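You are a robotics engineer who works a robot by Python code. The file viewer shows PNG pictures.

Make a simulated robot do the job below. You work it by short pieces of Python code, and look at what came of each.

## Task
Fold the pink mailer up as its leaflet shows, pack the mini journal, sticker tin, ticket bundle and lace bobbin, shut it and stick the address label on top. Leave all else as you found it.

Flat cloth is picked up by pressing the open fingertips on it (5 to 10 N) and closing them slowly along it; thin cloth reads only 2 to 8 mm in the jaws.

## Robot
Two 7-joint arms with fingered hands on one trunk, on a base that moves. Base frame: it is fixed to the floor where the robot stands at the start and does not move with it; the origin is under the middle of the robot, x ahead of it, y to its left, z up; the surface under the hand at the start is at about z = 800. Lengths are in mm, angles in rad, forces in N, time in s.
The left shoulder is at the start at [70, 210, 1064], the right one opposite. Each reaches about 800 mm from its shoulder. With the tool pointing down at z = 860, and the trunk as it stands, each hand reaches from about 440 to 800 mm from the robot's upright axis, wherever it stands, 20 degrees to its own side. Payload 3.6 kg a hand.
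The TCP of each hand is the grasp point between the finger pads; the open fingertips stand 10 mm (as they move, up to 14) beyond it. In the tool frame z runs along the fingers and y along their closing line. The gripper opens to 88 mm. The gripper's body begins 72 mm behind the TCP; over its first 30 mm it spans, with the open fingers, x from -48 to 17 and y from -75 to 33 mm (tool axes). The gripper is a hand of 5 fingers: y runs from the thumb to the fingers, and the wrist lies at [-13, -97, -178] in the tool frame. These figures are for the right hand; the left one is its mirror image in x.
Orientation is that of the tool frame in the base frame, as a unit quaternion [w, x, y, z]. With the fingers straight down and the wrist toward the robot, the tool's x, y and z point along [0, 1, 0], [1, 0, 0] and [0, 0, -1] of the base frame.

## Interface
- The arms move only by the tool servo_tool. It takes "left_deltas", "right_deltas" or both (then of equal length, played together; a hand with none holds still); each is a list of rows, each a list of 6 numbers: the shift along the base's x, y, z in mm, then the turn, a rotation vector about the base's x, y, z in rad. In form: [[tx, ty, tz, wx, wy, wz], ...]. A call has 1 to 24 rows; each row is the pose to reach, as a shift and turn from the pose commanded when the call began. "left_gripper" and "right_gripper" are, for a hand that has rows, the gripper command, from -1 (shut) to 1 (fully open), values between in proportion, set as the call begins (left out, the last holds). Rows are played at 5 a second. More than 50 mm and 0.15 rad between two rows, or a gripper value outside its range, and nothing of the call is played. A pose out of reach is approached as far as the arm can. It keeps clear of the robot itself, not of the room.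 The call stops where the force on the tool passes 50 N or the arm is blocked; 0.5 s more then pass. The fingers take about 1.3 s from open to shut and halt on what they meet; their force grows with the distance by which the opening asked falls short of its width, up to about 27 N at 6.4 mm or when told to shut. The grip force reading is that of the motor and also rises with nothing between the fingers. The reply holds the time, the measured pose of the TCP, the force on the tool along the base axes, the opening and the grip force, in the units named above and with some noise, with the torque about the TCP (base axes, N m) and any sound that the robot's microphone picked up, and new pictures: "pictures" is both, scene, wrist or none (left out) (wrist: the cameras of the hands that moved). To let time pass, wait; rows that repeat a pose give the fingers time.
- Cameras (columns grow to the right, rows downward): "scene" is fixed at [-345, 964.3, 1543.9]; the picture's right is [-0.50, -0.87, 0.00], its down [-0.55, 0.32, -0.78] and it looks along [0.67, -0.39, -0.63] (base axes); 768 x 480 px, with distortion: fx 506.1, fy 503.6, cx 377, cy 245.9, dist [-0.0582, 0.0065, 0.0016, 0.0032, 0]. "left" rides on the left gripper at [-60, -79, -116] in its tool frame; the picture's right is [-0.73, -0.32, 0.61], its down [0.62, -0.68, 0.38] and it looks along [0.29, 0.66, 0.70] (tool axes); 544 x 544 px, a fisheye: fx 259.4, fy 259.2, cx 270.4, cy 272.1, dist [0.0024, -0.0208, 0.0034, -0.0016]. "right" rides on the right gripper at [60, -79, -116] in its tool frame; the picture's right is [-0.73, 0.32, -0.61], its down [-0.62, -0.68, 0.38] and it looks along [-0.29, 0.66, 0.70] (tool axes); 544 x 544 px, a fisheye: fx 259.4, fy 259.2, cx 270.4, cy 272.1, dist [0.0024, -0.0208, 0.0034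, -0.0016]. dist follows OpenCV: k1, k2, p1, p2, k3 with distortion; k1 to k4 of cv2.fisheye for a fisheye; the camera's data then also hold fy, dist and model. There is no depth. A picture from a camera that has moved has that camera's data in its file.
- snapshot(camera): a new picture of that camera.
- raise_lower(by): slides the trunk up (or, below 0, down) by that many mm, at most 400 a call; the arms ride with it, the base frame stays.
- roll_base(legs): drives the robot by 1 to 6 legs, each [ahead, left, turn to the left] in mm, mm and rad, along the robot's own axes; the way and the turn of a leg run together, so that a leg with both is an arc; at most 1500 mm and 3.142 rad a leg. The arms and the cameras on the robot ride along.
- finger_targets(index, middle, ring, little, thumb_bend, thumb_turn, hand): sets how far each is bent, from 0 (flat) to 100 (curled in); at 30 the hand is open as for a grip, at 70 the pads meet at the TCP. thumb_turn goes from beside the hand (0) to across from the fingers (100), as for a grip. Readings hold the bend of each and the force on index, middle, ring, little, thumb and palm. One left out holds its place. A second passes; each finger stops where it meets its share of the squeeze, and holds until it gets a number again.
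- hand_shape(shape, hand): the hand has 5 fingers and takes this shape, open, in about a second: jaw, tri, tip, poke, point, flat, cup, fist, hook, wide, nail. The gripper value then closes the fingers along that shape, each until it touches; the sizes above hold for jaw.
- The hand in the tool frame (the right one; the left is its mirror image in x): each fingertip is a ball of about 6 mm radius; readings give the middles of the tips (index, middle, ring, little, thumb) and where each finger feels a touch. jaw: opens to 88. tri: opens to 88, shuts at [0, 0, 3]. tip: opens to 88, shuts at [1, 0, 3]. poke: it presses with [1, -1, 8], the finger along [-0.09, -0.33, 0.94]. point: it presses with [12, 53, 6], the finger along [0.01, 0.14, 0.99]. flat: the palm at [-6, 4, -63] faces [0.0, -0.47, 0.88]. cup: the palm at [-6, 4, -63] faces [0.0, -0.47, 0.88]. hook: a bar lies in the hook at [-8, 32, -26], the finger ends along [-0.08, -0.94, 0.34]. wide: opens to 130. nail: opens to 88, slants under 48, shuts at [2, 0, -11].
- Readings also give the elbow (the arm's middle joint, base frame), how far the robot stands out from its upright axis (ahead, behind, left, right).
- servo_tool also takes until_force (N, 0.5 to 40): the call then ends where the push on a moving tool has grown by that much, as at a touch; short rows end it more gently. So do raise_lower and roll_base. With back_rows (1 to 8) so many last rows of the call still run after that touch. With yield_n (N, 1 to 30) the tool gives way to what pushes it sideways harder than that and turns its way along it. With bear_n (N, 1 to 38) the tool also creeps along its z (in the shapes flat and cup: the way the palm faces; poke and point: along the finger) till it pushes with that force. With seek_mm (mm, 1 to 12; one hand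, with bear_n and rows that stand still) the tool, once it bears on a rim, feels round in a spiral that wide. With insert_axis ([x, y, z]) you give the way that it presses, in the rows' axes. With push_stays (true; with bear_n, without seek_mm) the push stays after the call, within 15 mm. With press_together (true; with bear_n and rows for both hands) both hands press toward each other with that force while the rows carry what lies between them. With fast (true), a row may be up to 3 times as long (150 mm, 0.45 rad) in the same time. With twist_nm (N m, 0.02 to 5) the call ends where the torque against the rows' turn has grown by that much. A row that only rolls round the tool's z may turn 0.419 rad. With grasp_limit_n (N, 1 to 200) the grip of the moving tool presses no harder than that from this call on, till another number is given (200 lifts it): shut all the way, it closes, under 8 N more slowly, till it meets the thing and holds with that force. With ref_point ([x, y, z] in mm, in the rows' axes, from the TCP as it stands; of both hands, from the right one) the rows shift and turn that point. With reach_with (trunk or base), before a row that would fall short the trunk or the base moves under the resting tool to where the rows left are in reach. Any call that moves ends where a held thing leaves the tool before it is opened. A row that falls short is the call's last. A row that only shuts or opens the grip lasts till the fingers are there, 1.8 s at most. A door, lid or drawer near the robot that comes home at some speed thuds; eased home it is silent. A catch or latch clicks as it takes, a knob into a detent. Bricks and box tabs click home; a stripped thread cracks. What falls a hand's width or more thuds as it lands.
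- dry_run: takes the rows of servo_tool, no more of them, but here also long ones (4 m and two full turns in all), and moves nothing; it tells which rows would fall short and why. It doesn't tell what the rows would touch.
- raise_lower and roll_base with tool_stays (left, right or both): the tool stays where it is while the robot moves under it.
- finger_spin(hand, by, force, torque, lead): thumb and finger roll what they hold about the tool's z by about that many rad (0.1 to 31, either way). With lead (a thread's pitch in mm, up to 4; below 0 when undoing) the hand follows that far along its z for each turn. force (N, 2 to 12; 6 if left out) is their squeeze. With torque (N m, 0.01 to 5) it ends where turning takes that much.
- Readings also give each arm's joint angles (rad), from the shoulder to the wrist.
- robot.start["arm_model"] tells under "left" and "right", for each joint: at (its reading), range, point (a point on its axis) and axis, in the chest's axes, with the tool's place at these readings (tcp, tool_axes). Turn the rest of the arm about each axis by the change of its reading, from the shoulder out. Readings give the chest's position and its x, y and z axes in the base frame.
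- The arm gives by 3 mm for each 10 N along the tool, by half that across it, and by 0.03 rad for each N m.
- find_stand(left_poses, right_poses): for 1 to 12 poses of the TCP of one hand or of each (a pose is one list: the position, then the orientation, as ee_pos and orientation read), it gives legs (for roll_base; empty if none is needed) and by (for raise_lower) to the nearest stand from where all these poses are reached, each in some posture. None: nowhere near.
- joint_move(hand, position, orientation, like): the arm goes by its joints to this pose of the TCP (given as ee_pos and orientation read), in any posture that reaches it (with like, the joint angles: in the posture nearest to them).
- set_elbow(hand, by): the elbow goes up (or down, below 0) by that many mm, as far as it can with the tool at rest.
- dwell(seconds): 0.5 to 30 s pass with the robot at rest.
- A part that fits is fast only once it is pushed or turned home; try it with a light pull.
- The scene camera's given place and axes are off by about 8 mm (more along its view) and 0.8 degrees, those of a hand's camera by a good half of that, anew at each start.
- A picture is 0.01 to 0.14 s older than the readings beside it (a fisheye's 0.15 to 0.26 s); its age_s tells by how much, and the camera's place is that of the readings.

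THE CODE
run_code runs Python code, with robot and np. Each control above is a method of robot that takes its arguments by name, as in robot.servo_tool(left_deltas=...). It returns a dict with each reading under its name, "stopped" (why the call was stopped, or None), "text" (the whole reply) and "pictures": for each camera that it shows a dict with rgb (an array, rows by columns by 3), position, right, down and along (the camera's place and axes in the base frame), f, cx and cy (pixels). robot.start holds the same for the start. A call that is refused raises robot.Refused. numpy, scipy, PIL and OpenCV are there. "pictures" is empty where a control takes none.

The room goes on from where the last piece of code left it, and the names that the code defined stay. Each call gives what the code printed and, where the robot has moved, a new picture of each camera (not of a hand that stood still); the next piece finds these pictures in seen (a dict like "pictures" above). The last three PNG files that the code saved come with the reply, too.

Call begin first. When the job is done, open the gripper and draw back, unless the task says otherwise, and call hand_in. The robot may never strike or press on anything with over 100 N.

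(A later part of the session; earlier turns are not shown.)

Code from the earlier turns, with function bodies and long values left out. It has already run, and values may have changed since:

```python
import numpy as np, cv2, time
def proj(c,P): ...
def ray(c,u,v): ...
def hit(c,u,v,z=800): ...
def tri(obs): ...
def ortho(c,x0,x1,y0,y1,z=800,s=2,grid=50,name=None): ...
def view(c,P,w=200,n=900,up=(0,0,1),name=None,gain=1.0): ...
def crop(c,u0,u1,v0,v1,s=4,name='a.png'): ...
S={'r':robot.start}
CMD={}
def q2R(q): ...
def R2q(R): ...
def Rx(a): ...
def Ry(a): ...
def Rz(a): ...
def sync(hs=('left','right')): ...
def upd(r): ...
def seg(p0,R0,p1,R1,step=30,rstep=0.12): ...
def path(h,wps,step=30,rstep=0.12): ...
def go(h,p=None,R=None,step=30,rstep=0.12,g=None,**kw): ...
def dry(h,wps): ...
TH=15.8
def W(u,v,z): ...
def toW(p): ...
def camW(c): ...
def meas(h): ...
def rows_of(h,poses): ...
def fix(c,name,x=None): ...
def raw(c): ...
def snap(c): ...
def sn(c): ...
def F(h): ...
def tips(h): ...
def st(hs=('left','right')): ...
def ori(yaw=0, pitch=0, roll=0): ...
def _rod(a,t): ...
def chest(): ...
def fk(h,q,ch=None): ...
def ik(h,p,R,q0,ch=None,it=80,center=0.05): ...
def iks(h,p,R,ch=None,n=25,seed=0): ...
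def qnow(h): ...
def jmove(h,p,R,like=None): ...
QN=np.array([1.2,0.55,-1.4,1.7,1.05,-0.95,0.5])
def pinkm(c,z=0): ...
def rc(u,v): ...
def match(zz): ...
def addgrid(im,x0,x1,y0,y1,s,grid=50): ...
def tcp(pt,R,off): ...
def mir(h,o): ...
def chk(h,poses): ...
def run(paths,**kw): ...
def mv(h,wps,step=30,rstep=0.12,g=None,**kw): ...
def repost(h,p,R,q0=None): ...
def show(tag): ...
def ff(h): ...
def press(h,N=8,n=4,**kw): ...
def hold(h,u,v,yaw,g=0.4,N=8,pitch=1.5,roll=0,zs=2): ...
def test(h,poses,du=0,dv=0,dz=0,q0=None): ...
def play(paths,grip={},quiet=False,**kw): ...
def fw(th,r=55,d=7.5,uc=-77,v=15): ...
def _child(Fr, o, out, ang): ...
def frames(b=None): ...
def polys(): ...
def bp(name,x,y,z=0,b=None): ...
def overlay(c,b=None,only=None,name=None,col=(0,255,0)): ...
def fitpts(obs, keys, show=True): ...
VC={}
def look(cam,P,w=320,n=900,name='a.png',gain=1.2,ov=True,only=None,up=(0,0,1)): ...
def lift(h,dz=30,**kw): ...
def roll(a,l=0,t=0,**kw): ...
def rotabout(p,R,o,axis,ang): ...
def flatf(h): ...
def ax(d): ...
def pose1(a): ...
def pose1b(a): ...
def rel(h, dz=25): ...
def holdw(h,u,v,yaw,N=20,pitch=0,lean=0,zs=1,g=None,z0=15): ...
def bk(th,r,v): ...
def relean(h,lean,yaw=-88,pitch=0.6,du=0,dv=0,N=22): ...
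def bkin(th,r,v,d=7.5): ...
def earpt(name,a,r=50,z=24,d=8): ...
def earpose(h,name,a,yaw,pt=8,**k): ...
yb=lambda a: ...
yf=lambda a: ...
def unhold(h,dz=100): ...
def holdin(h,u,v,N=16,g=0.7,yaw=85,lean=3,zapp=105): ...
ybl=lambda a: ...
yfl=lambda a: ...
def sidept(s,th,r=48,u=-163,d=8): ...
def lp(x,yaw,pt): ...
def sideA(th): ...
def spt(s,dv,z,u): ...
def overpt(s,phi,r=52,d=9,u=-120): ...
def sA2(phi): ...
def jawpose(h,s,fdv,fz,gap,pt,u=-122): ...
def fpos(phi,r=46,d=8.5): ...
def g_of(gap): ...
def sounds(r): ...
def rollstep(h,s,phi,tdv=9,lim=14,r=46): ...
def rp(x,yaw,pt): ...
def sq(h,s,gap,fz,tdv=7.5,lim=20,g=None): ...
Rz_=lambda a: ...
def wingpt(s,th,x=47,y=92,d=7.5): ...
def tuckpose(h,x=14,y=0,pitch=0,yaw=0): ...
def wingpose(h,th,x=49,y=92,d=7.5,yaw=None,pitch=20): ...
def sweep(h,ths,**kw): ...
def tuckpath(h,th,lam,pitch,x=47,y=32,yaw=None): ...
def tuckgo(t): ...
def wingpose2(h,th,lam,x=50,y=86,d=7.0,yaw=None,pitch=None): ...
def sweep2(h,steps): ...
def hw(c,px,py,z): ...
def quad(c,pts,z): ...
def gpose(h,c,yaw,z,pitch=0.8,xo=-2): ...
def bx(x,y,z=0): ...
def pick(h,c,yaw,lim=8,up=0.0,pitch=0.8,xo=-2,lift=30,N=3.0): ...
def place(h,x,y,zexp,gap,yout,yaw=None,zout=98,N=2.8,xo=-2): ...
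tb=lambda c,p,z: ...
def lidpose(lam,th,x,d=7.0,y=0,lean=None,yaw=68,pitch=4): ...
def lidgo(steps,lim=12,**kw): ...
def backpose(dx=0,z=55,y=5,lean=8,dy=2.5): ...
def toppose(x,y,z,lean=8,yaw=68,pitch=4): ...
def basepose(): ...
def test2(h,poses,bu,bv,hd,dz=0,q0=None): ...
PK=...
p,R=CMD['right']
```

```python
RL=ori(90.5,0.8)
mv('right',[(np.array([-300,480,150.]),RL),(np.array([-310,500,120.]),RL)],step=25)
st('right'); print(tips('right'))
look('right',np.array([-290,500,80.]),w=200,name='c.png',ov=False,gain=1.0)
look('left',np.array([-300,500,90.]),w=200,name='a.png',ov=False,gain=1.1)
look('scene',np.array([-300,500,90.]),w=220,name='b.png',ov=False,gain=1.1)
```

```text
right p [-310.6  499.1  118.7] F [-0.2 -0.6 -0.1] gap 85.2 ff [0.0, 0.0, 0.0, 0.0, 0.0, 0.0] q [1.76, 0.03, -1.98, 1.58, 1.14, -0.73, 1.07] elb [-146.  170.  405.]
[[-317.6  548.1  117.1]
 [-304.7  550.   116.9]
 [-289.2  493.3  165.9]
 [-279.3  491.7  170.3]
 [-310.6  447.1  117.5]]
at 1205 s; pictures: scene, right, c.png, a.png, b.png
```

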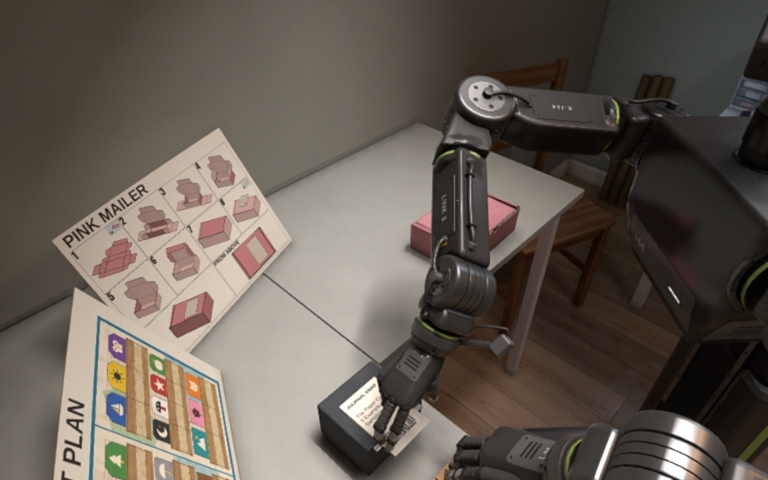

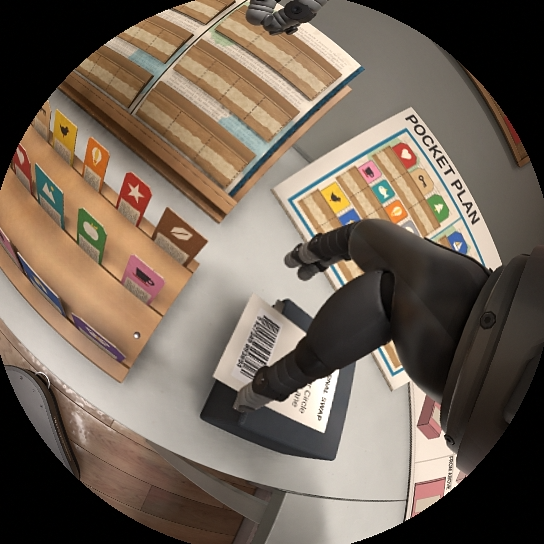

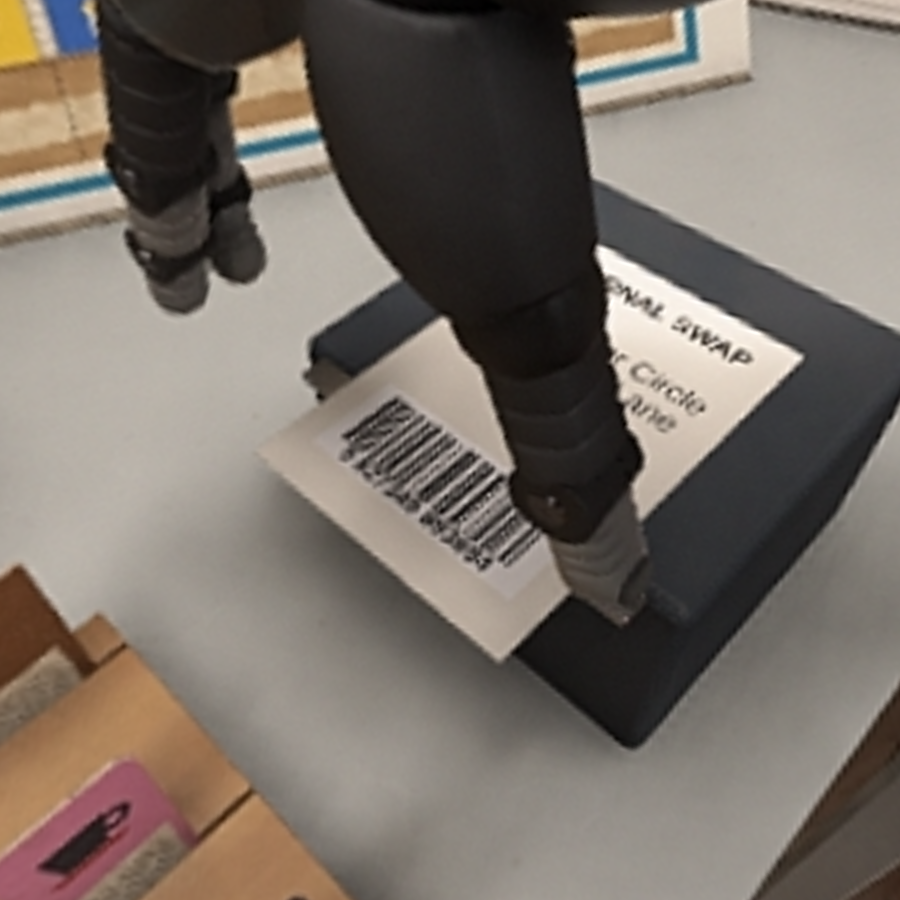

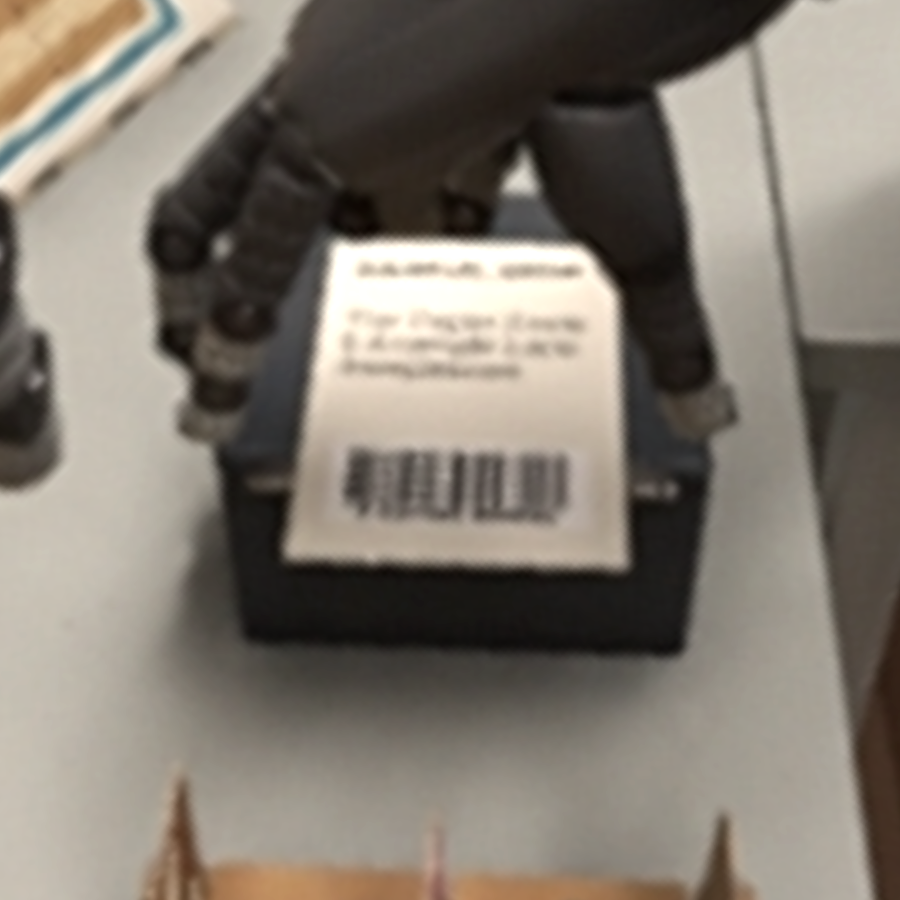

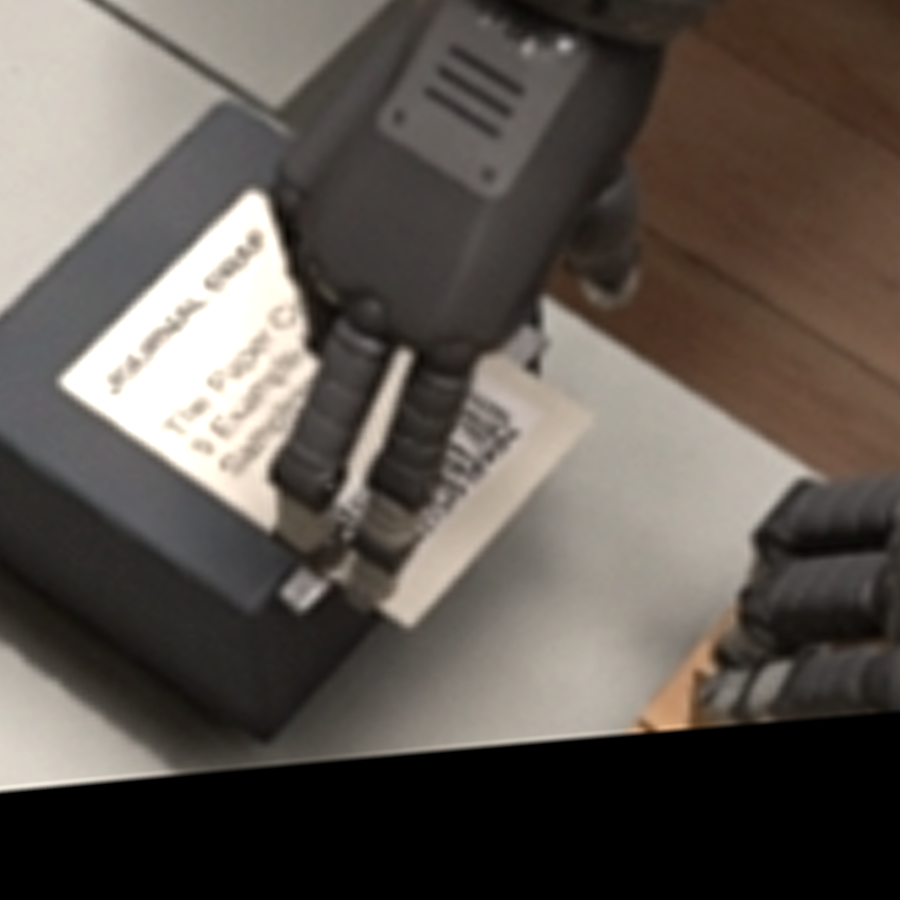

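```python
c=VC['c']; VC['C1']=c
for z in [72,75,78]:
    Q=np.array([hw(c,*p,z) for p in [(258,454),(501,661),(804,357),(303,376),(690,615)]]); print(z,Q.round(1).tolist(),np.linalg.norm(Q[0]-Q[1]).round(1),np.linalg.norm(Q[2]-Q[1]).round(1))
print(tri([(c,258,454),(VC['a'],283,558)]),tri([(c,501,661),(VC['a'],631,569)]))
print(tri([(c,258,454),(VC['A2'],304,528)]),tri([(c,501,661),(VC['A2'],537,526)]),tri([(c,804,357),(VC['A2'],528,202)]))
# touch the dispenser's top beside the label, with all three tips
mv('right',[(np.array([-265,500,95.]),RL)],step=20)
for z in np.arange(88,76,-1.0):
    go('right',np.array([-265,500,z]),RL,step=4)
    T=tips('right'); print(z,T[[0,1,4],2].round(1),ff('right')[[0,1,4]],F('right'))
    if ff('right').max()>2.0: break
print(tips('right'))
mv('right',[(np.array([-265,500,98.]),RL)],step=10)
```

```text
72 [[-317.6, 535.5, 72.0], [-316.5, 459.9, 72.0], [-199.6, 461.3, 72.0], [-294.0, 547.7, 72.0], [-282.2, 439.3, 72.0]] 75.7 116.9
75 [[-318.7, 533.2, 75.0], [-317.7, 459.0, 75.0], [-203.0, 460.4, 75.0], [-295.6, 545.2, 75.0], [-284.0, 438.8, 75.0]] 74.2 114.7
78 [[-319.9, 530.9, 78.0], [-318.8, 458.1, 78.0], [-206.4, 459.5, 78.0], [-297.2, 542.6, 78.0], [-285.8, 438.3, 78.0]] 72.8 112.5
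(array([-317.1,  536.5,   70.6]), [0.1257244192137674, 0.12572441921370087]) (array([-317.3,  459.1,   72.9]), [0.603035273751851, 0.6030352737518153])
(array([-317.2,  538.5,   68.9]), [1.0274736086106715, 1.0274736086106586]) (array([-316.9,  460.4,   71.6]), [0.7425267311295438, 0.7425267311296704]) (array([-202.2,  461.5,   73.4]), [0.9820631428303995, 0.9820631428304145])
88.0 [86.2 86.1 86.7] [0. 0. 0.] [-0.4 -0.1 -0.1]
87.0 [85.9 85.8 86.4] [0. 0. 0.] [ 0.3 -0.3 -0.3]
86.0 [82.9 82.8 83.4] [0. 0. 0.] [ 0.3 -0.1 -0.3]
85.0 [82.4 82.3 82.9] [0.  0.  0.1] [ 0.2  0.7 -0.6]
84.0 [82.1 82.  82.6] [0.1 0.9 0. ] [-0.2 -0.5  1.3]
83.0 [81.3 81.2 81.8] [0.  2.9 0. ] [-0.2 -0.9  3.2]
[[-271.2  548.4   81.3]
 [-258.4  550.3   81.2]
 [-242.9  493.6  130.2]
 [-233.   492.   134.6]
 [-264.2  447.4   81.8]]
at 1211 s; pictures: scene, right
```

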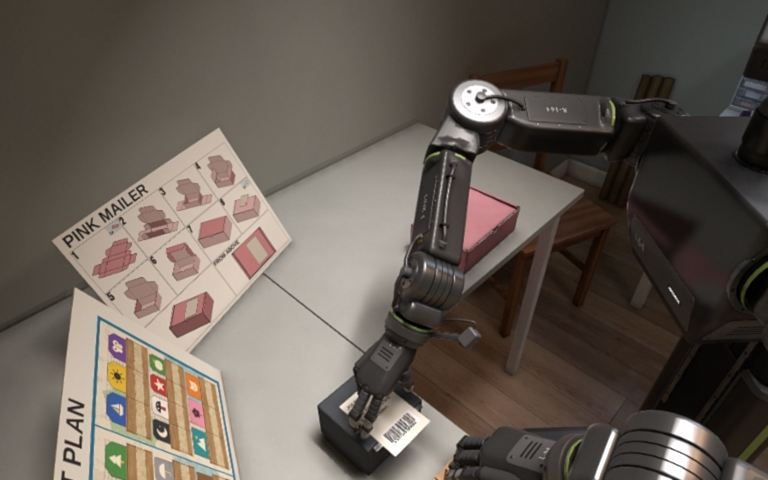

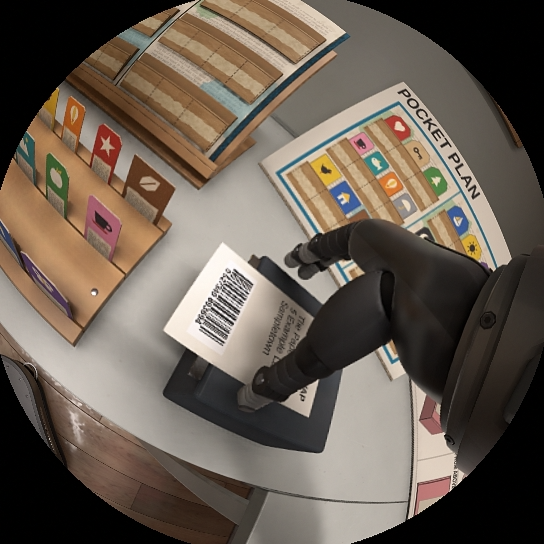

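```python
G=np.array([-308.3,499.3,79.8])
mv('right',[(G+[0,0,18],RL)],step=15)
for dz in [8,4,1,0]:
    go('right',G+[0,0,dz],RL,step=4)
    T=tips('right'); print(dz,T[[0,1,4]].round(1).tolist(),ff('right')[[0,1,4]],F('right'))
    if ff('right').max()>1.0: break
look('right',np.array([-305,500,76.]),w=160,name='c.png',ov=False,gain=1.0)
look('left',np.array([-305,500,76.]),w=160,name='a.png',ov=False,gain=1.1)
look('scene',np.array([-305,500,76.]),w=170,name='b.png',ov=False,gain=1.1)
```

```text
8 [[-317.4, 548.5, 86.1], [-304.5, 550.4, 85.9], [-310.4, 447.5, 86.2]] [0.1 0.  0.1] [ 0.  -0.9  0.2]
4 [[-318.0, 548.2, 83.5], [-305.1, 550.1, 83.3], [-310.9, 447.3, 83.6]] [0. 0. 0.] [0.6 0.2 0. ]
1 [[-315.0, 549.6, 78.3], [-302.1, 551.5, 78.1], [-308.0, 448.6, 78.4]] [0.1 0.1 0.1] [ 0.4  0.1 -1. ]
0 [[-314.9, 547.9, 78.4], [-302.1, 549.8, 78.2], [-307.9, 446.9, 78.5]] [0. 0. 0.] [-0.3  0.2  0.7]
at 1215 s; pictures: scene, right, c.png, a.png, b.png
```

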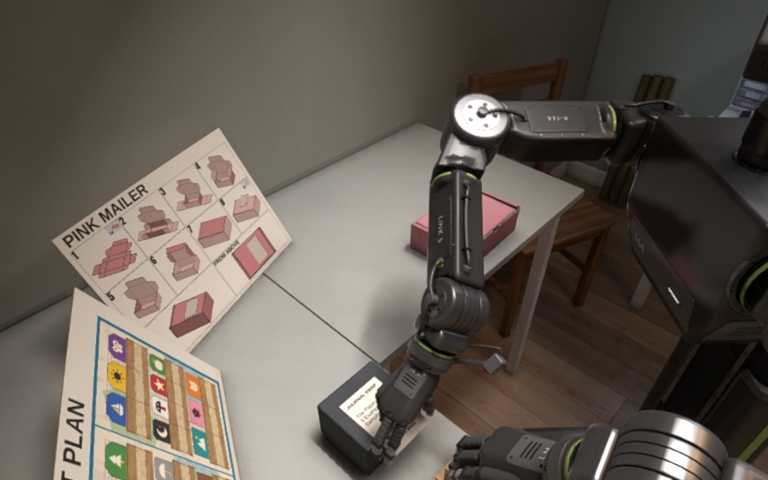

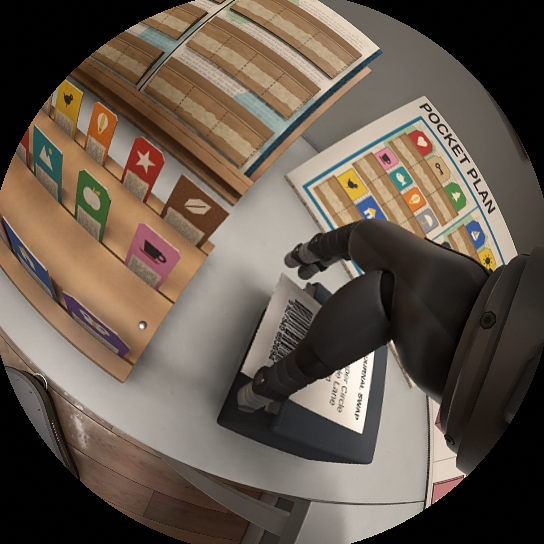

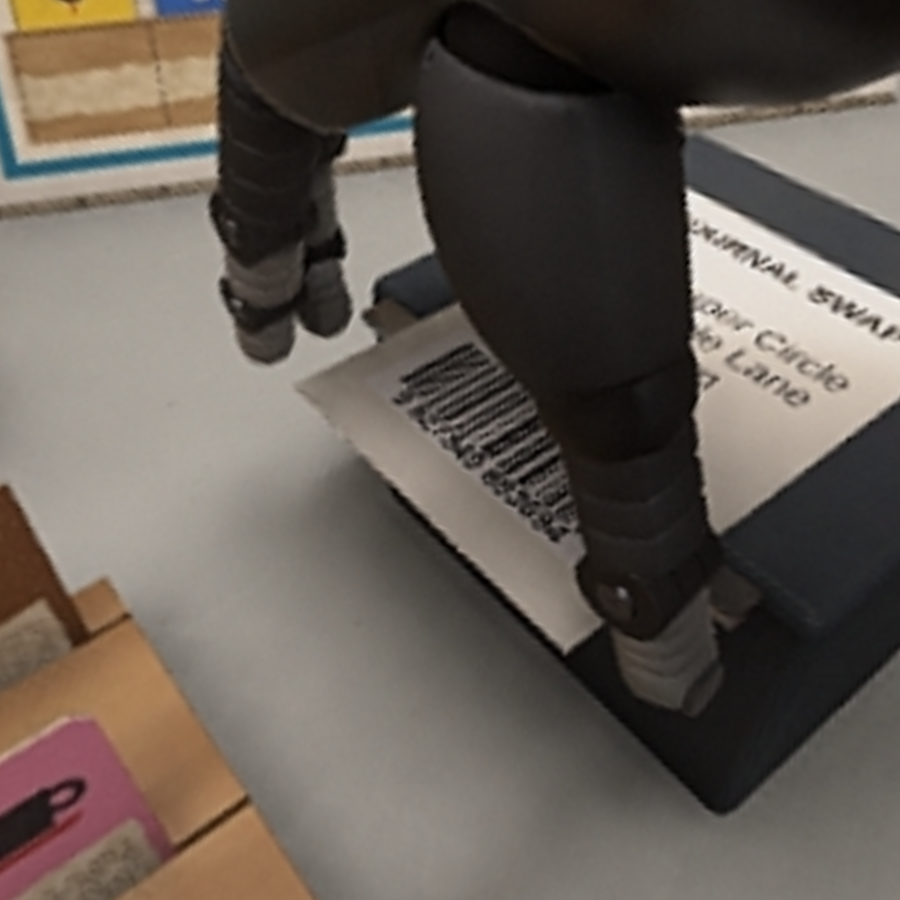

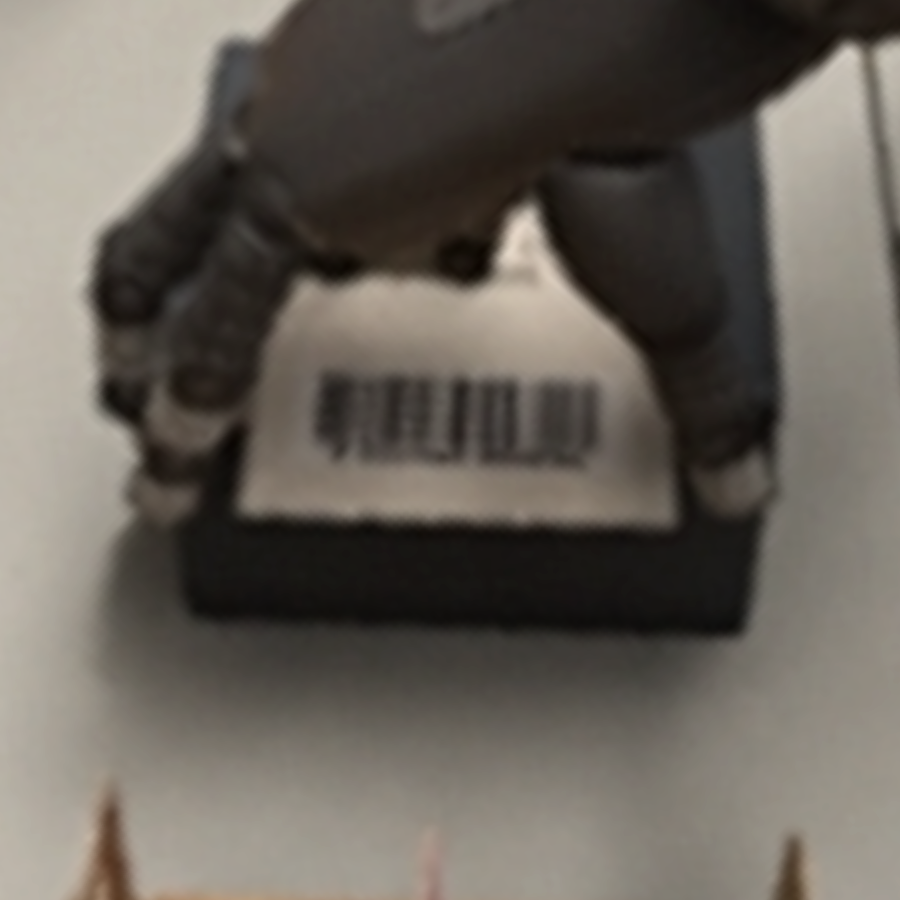

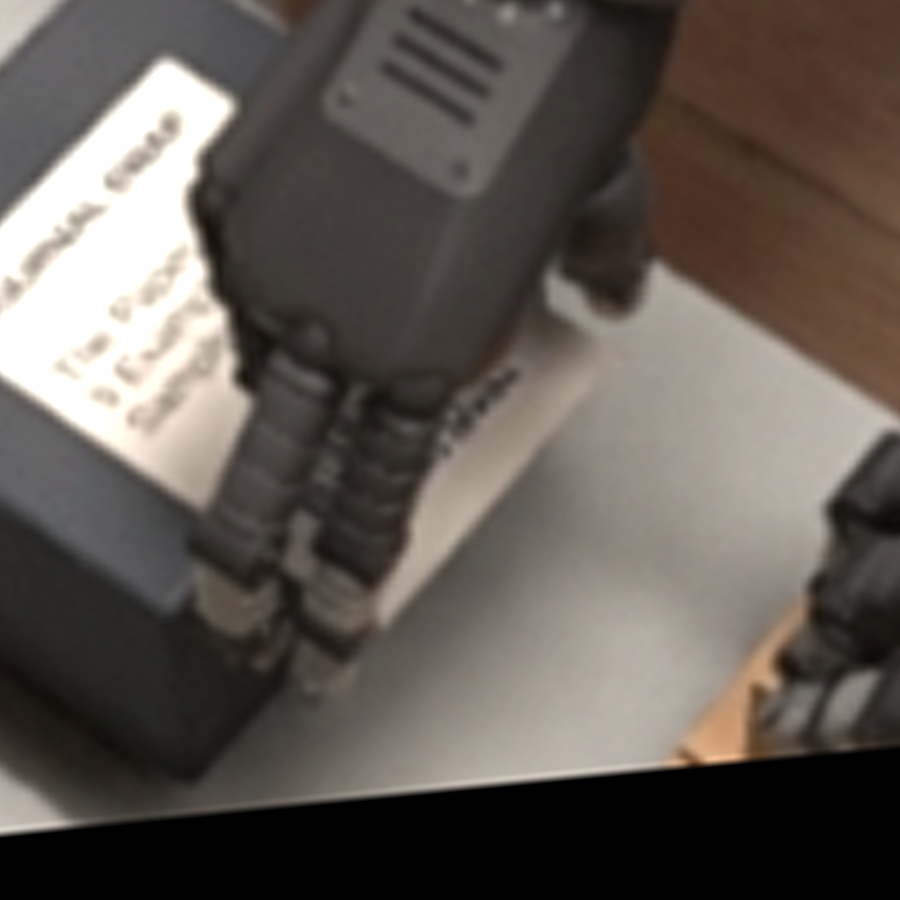

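```python
c=VC['c']; a=VC['a']; VC['C2']=c
print(tri([(VC['C1'],258,454),(c,295,386)]),tri([(VC['C1'],501,661),(c,565,654)]))
print('lab',tri([(c,295,386),(a,236,513)]),tri([(c,565,654),(a,679,527)]))
print('index',tri([(c,265,338),(a,163,494)]),'thumb',tri([(c,668,665),(a,730,485)]))
print(tips('right'))
```

```text
(array([-317.7,  533.6,   74.2]), [0.7869766752518129, 0.7869766752519878]) (array([-315.1,  459.9,   69.9]), [0.8716011764938768, 0.8716011764938829])
lab (array([-315.4,  537.6,   69.4]), [0.8363299657382408, 0.8363299657380339]) (array([-314.7,  459.1,   69.5]), [0.44192912552777847, 0.4419291255278929])
index (array([-314.4,  550.5,   72.8]), [1.041881151088555, 1.0418811510885426]) thumb (array([-301.3,  449.2,   66. ]), [0.18778334819296097, 0.18778334819306644])
[[-314.9  547.9   78.4]
 [-302.1  549.8   78.2]
 [-286.3  492.9  126.9]
 [-276.3  491.3  131.3]
 [-307.9  446.9   78.5]]
at 1215 s; pictures: none, as the robot has not moved
```

```python
G2=G+[0.3,0,-1.2]
go('right',G2,RL,step=4)
play({'right':[(G2,RL)]*6},grip={'right':g_of(72)},grasp_limit_n=4)
print(S['r']['text'][S['r']['text'].find('right_ee'):])
print(tips('right'))
look('right',np.array([-305,500,76.]),w=160,name='c.png',ov=False,gain=1.0)
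look('left',np.array([-305,500,76.]),w=160,name='a.png',ov=False,gain=1.1)
```

```text
right_ee_pos: [-30.8, 733.3, 876.9]
right_orientation: [-0.003, -0.142, 0.99, 0.008]
right_force: [0.5, -2.2, 0.6]
right_mean force: [0.29, -0.76, 0.21]
right_torque: [0.0, -0.04, -0.02]
right_finger_gap: 73.5
right_finger_force: 3.9
right_shape: tri
right_bend: [38.0, 37.0, 99.0, 100.0, 36.0, 98.0]
right_finger forces: [1.8, 0.9, 0.0, 0.0, 3.9, 0.2]
right_fingertips: [[7.5, 41.2, 2.6], [-7.4, 42.3, 3.0], [-21.1, -5.2, -51.3], [-31.3, -5.7, -55.8], [0.4, -44.1, 3.0]]
right_touch: [[8.0, 36.7, 3.7], [-6.4, 37.1, 2.8], -, -, [-0.2, -38.8, 2.0]]
right_joint angles: [1.677, 0.014, -2.025, 1.545, 1.04, -0.691, 1.114]
right_elbow: [210.4, 461.6, 1180.3]
right joints allow a turn about the tool's z of: [1.222, -0.349]
trunk travel left (down, up): [-696.0, 244.0]
robot x, y, heading: [-134.5, 228.2, 1.067]
stands out: [548.0, 267.0, 584.0, 272.0]
chest position: [-134.6, 228.8, 1157.8]
chest axes: [[0.4819, 0.8762, -0.0023], [-0.8762, 0.4819, -0.0016], [-0.0004, 0.0028, 1.0]]
[[-315.2  541.    75. ]
 [-300.3  542.3   74.6]
 [-286.   494.   128. ]
 [-275.7  493.5  132.5]
 [-307.3  455.8   73.2]]
at 1218 s; pictures: scene, right, c.png, a.png
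```

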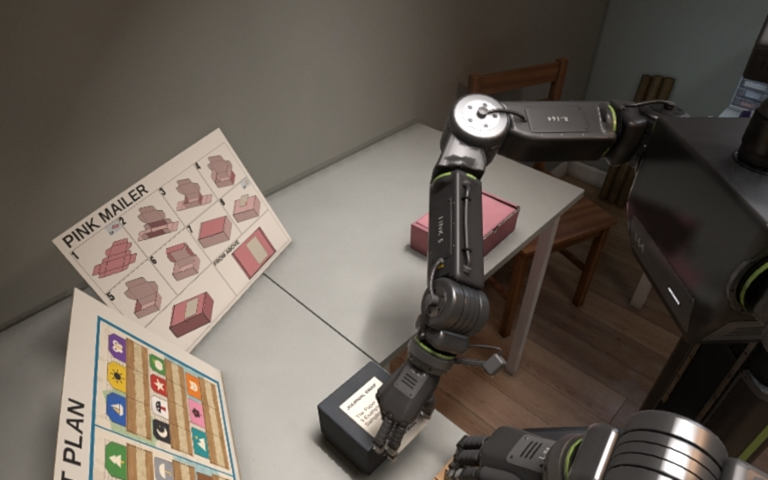

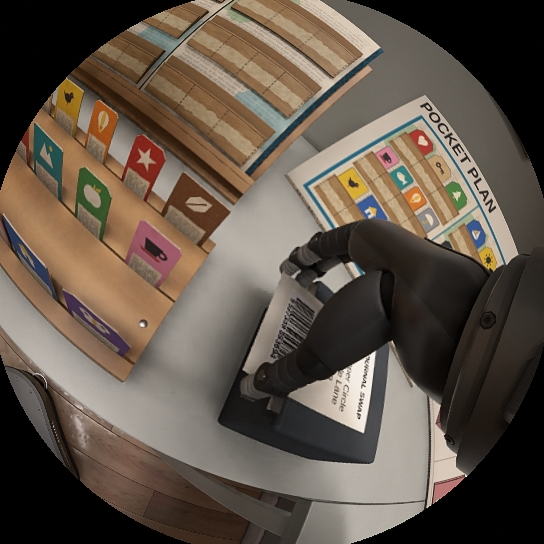

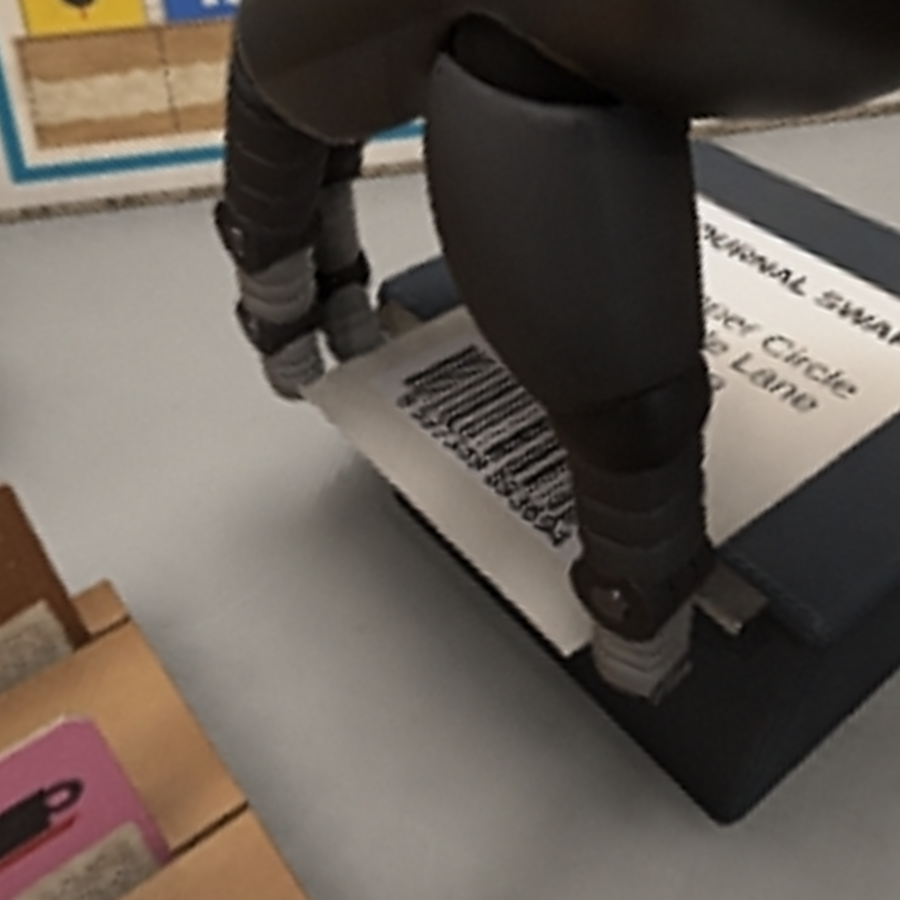

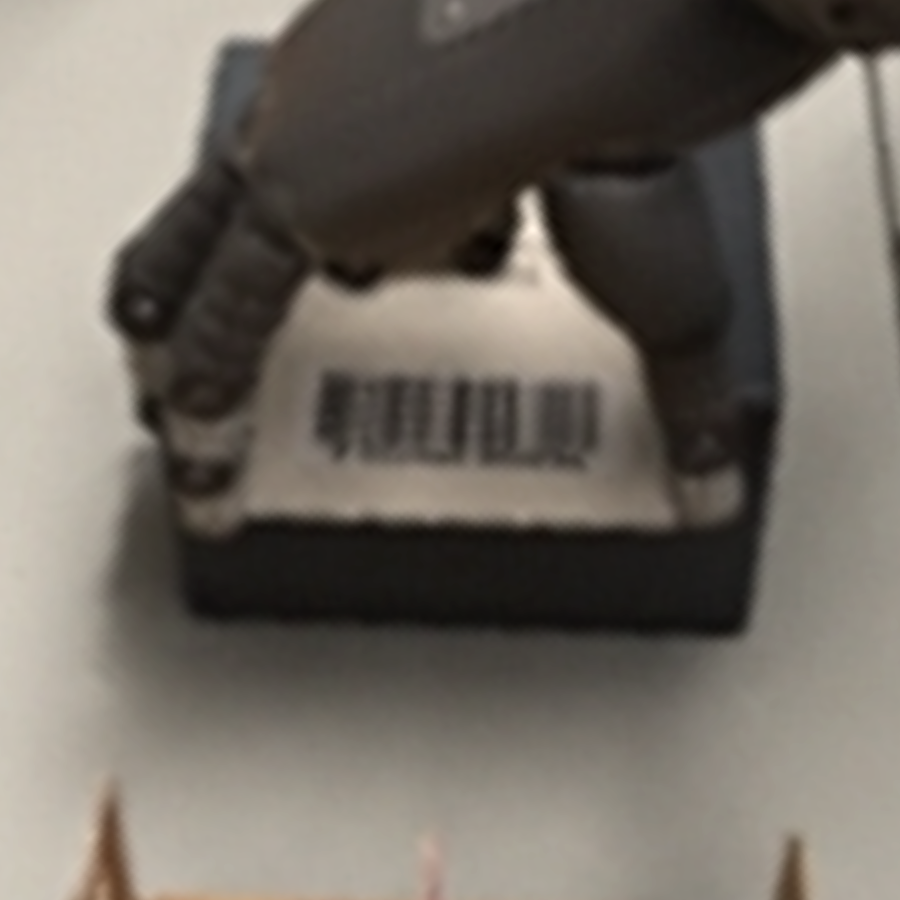

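```python
def touch(h='right'):
    t=S['r']['text']; i=t.find(h+'_touch'); return t[i:t.find('\n',i)] if i>=0 else None
play({'right':[(G2,RL)]*4},grip={'right':g_of(68)},grasp_limit_n=8)
print(ff('right'),F('right'),touch(),S['r']['right_finger_gap'])
for k in [1.5,3,5]:
    r=play({'right':[(G2+[-k,0,0.5*k],RL)]*3})
    print(k,meas('right')[0],ff('right'),F('right'),S['r'].get('right_mean force'),touch())
    if np.linalg.norm(F('right'))>5 or r['stopped']: break
look('right',np.array([-290,500,76.]),w=200,name='c.png',ov=False,gain=1.0)
look('scene',np.array([-280,500,76.]),w=200,name='b.png',ov=False,gain=1.1)
```

```text
[4.1 3.  0.1 0.  8.1 0. ] [-0.1 -0.2  0.3] right_touch: [[7.4, 37.8, 2.9], [-6.9, 37.3, 2.8], -, -, [-0.2, -39.6, 1.5]] 71.3
1.5 [-308.6  498.7   77.2] [4.3 3.1 0.1 0.  8.1 0. ] [ 1.5 -1.4 -0.3] [0.87, -0.37, 0.1] right_touch: [[6.6, 37.4, 2.7], [-7.6, 37.1, 3.2], -, -, [-0.4, -39.0, 0.8]]
3 [-309.5  499.7   78.9] [3.3 0.2 0.  0.1 3.3 0. ] [-1.3 -0.3  0.3] [0.12, 0.07, 0.14] right_touch: [[7.4, 37.9, 1.1], -, -, -, [-0.4, -37.8, 1.4]]
5 [-313.2  500.2   79.4] [2.4 0.1 0.1 0.1 2.5 0.1] [0.6 0.2 0.2] [0.42, 0.17, 0.05] right_touch: [[7.8, 37.5, 0.9], -, -, -, [0.3, -38.3, 0.9]]
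at 1222 s; pictures: scene, right, c.png, b.png
```

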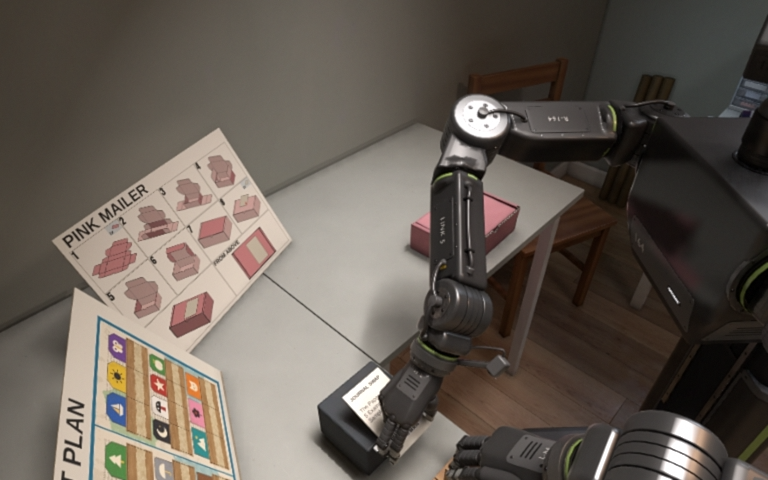

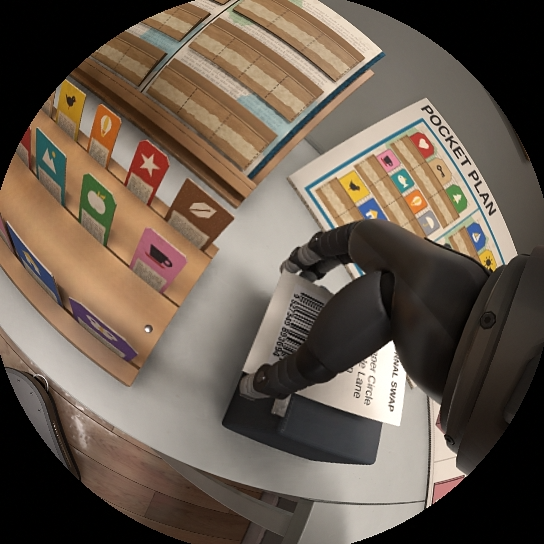

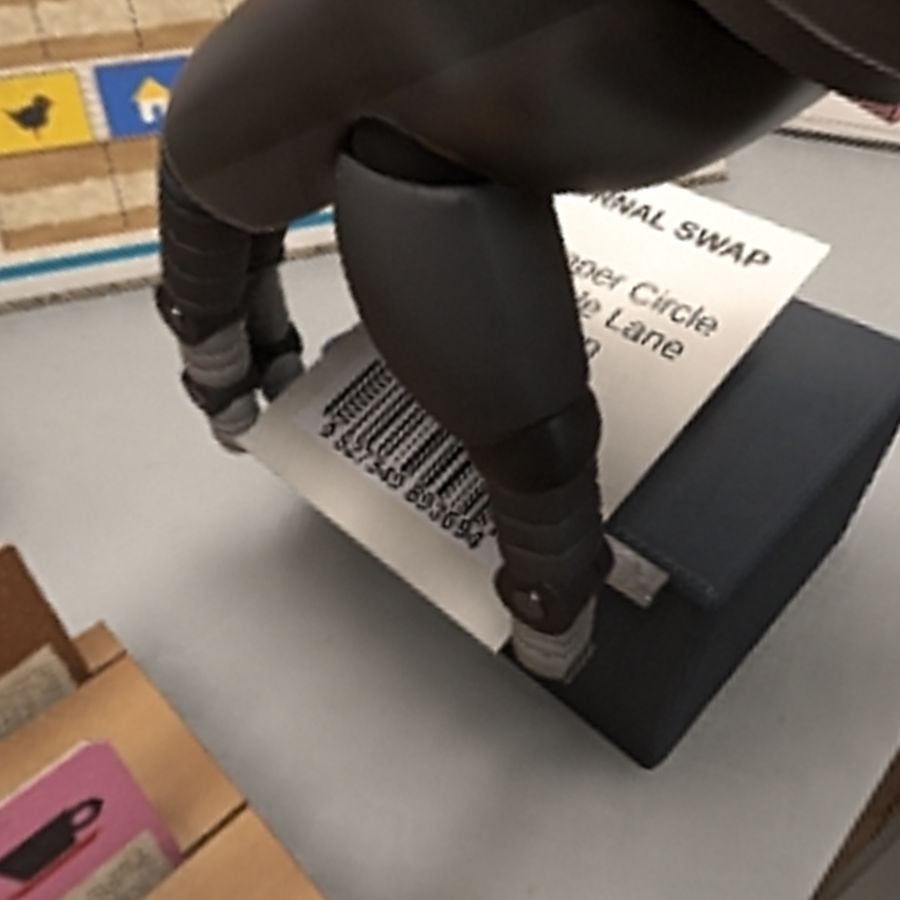

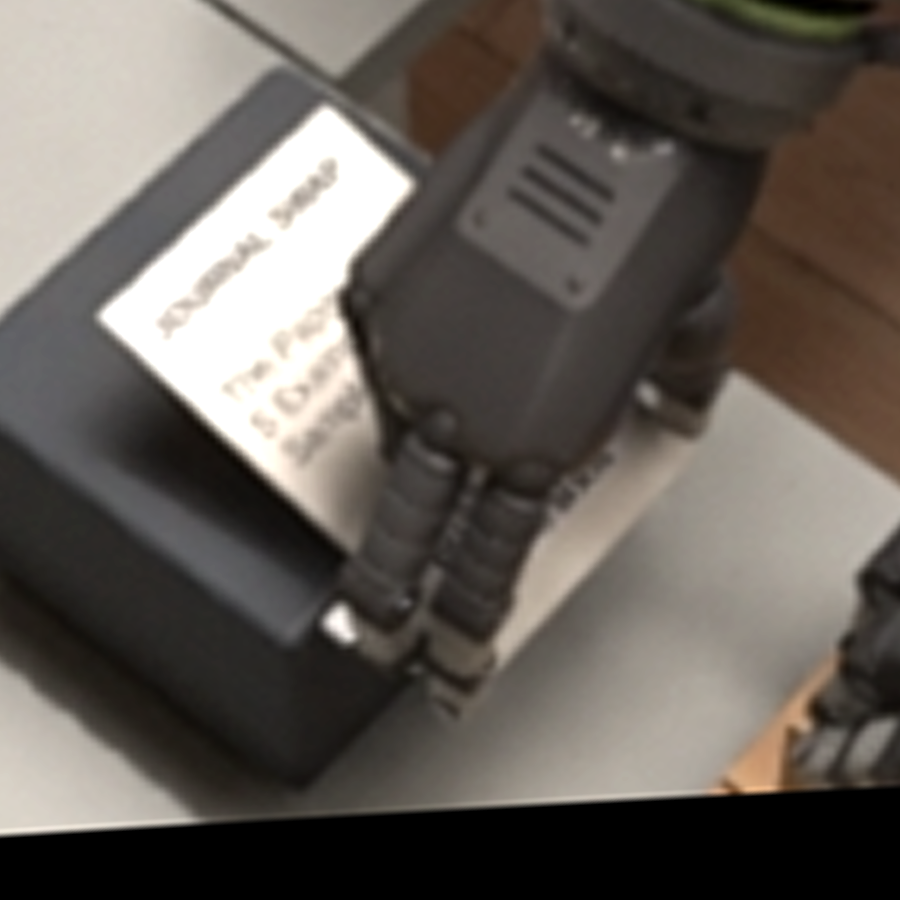

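```python
VC['C3']=VC['c'];VC['B3']=VC['b']
for i in range(3):
    upd(robot.dwell(seconds=1.0)); print(ff('right'),S['r']['right_finger_gap'],S['r']['right_finger_force'],S['r']['right_fingertips'],touch())
look('right',np.array([-290,500,76.]),w=200,name='c.png',ov=False,gain=1.0)
look('left',np.array([-290,500,86.]),w=180,name='a.png',ov=False,gain=1.1)
print(tri([(VC['C3'],830,246),(VC['B3'],328,105)]))
```

```text
[1.9 0.1 0.  0.  1.9 0.1] 69.4 0.8 [[6.8, 40.8, 3.0], [-8.2, 38.7, 3.0], [-21.1, -4.7, -50.8], [-29.9, -6.3, -55.6], [0.4, -44.1, 2.7]] right_touch: [[6.6, 37.2, -1.1], -, -, -, [-0.5, -38.4, 0.9]]
[3.  0.  0.  0.1 2.9 0. ] 68.5 2.1 [[9.0, 40.9, 3.4], [-7.8, 37.3, 2.8], [-21.2, -4.6, -53.8], [-31.9, -6.0, -58.6], [-0.2, -43.0, 2.3]] right_touch: [[7.7, 38.8, -3.7], -, -, -, [-0.3, -37.9, 0.6]]
[3.6 0.  0.  0.  3.4 0. ] 66.6 2.4 [[7.7, 40.6, 3.0], [-7.5, 36.5, 3.4], [-20.5, -5.8, -51.0], [-30.1, -8.3, -55.6], [-0.1, -42.7, 3.3]] right_touch: [[6.4, 38.1, -8.2], -, -, -, [0.0, -37.2, 1.8]]
(array([-211.4,  462.6,  109. ]), [2.0600697068633025, 2.06006970686321])
at 1225 s; pictures: scene, right, c.png, a.png
```

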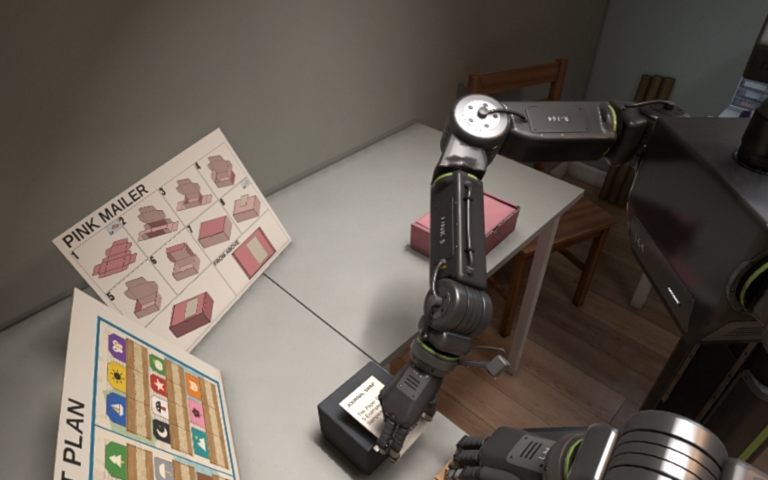

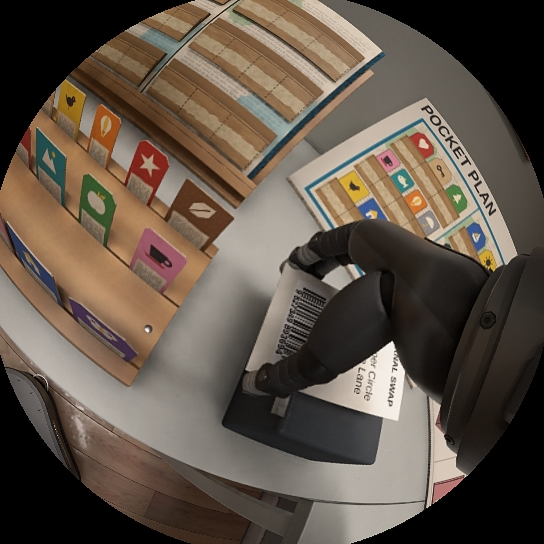

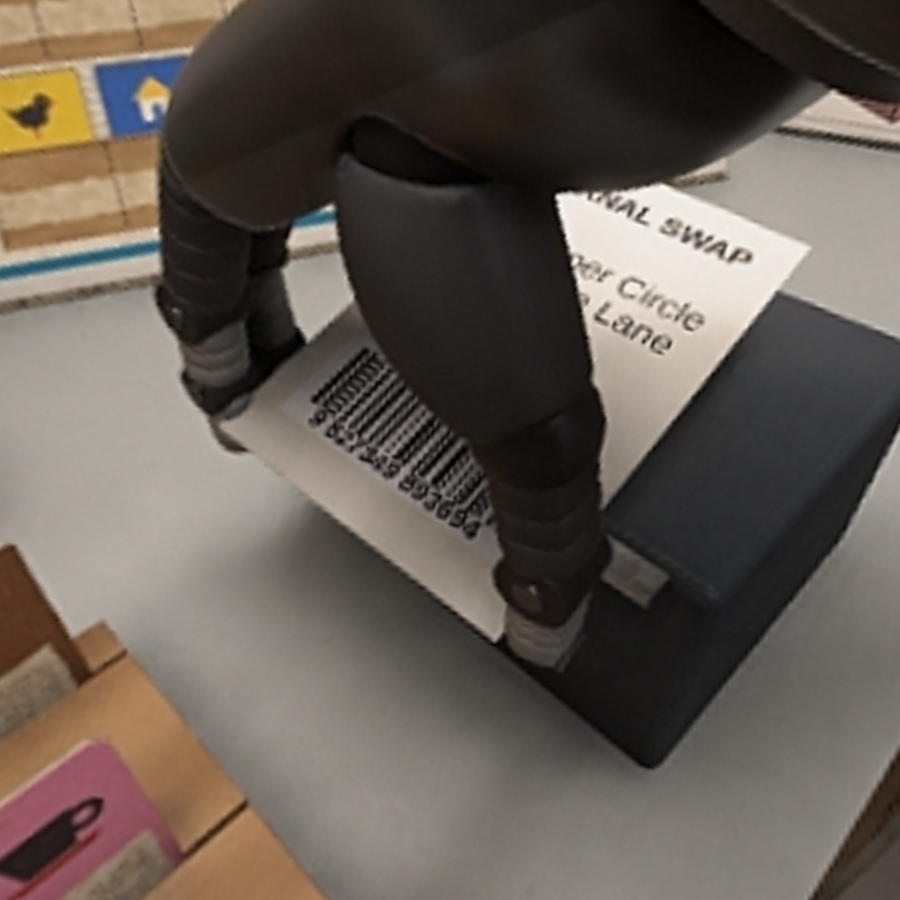

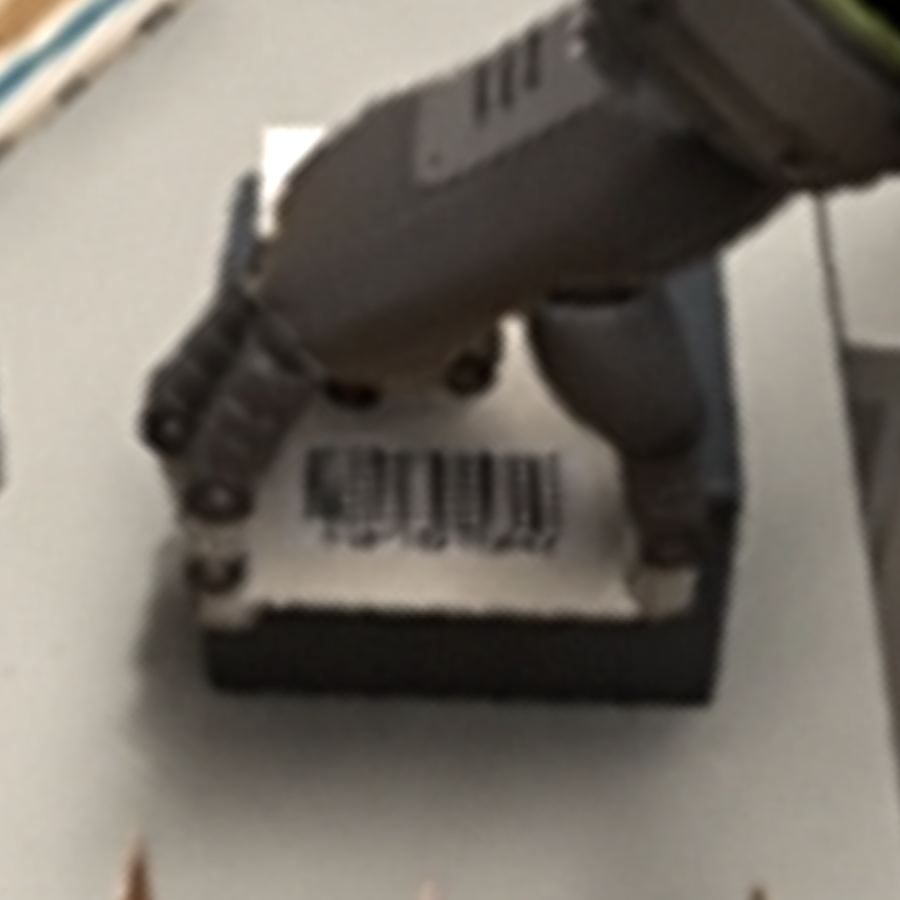

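```python
for i in range(5):
    upd(robot.dwell(seconds=1.0)); t=np.array(S['r']['right_fingertips'])[[0,1,4]]; print(ff('right'),S['r']['right_finger_gap'],t.tolist(),touch())
look('right',np.array([-290,500,76.]),w=200,name='c.png',ov=False,gain=1.0)
look('left',np.array([-290,500,86.]),w=180,name='a.png',ov=False,gain=1.1)
look('scene',np.array([-280,500,76.]),w=200,name='b.png',ov=False,gain=1.1)
```

```text
[1.8 0.  0.  0.  1.8 0.1] 70.1 [[7.5, 39.6, 2.3], [-6.7, 39.2, 2.9], [-0.1, -43.6, 1.7]] right_touch: [[8.5, 37.2, -6.6], -, -, -, [0.7, -38.6, 2.2]]
[0.  0.1 0.1 0.  0.  0. ] 70.4 [[6.9, 39.9, 3.4], [-6.7, 39.2, 2.9], [-0.2, -41.5, 3.1]] None
[0. 0. 0. 0. 0. 0.] 70.4 [[6.9, 39.9, 3.4], [-6.7, 39.2, 2.9], [-0.2, -41.5, 3.1]] None
[0.1 0.  0.1 0.  0.  0.1] 70.4 [[6.9, 39.9, 3.4], [-6.7, 39.2, 2.9], [-0.2, -41.5, 3.1]] None
[0.1 0.1 0.  0.  0.  0. ] 70.4 [[6.9, 39.9, 3.4], [-6.7, 39.2, 2.9], [-0.2, -41.5, 3.1]] None
at 1230 s; pictures: scene, right, c.png, a.png, b.png
```

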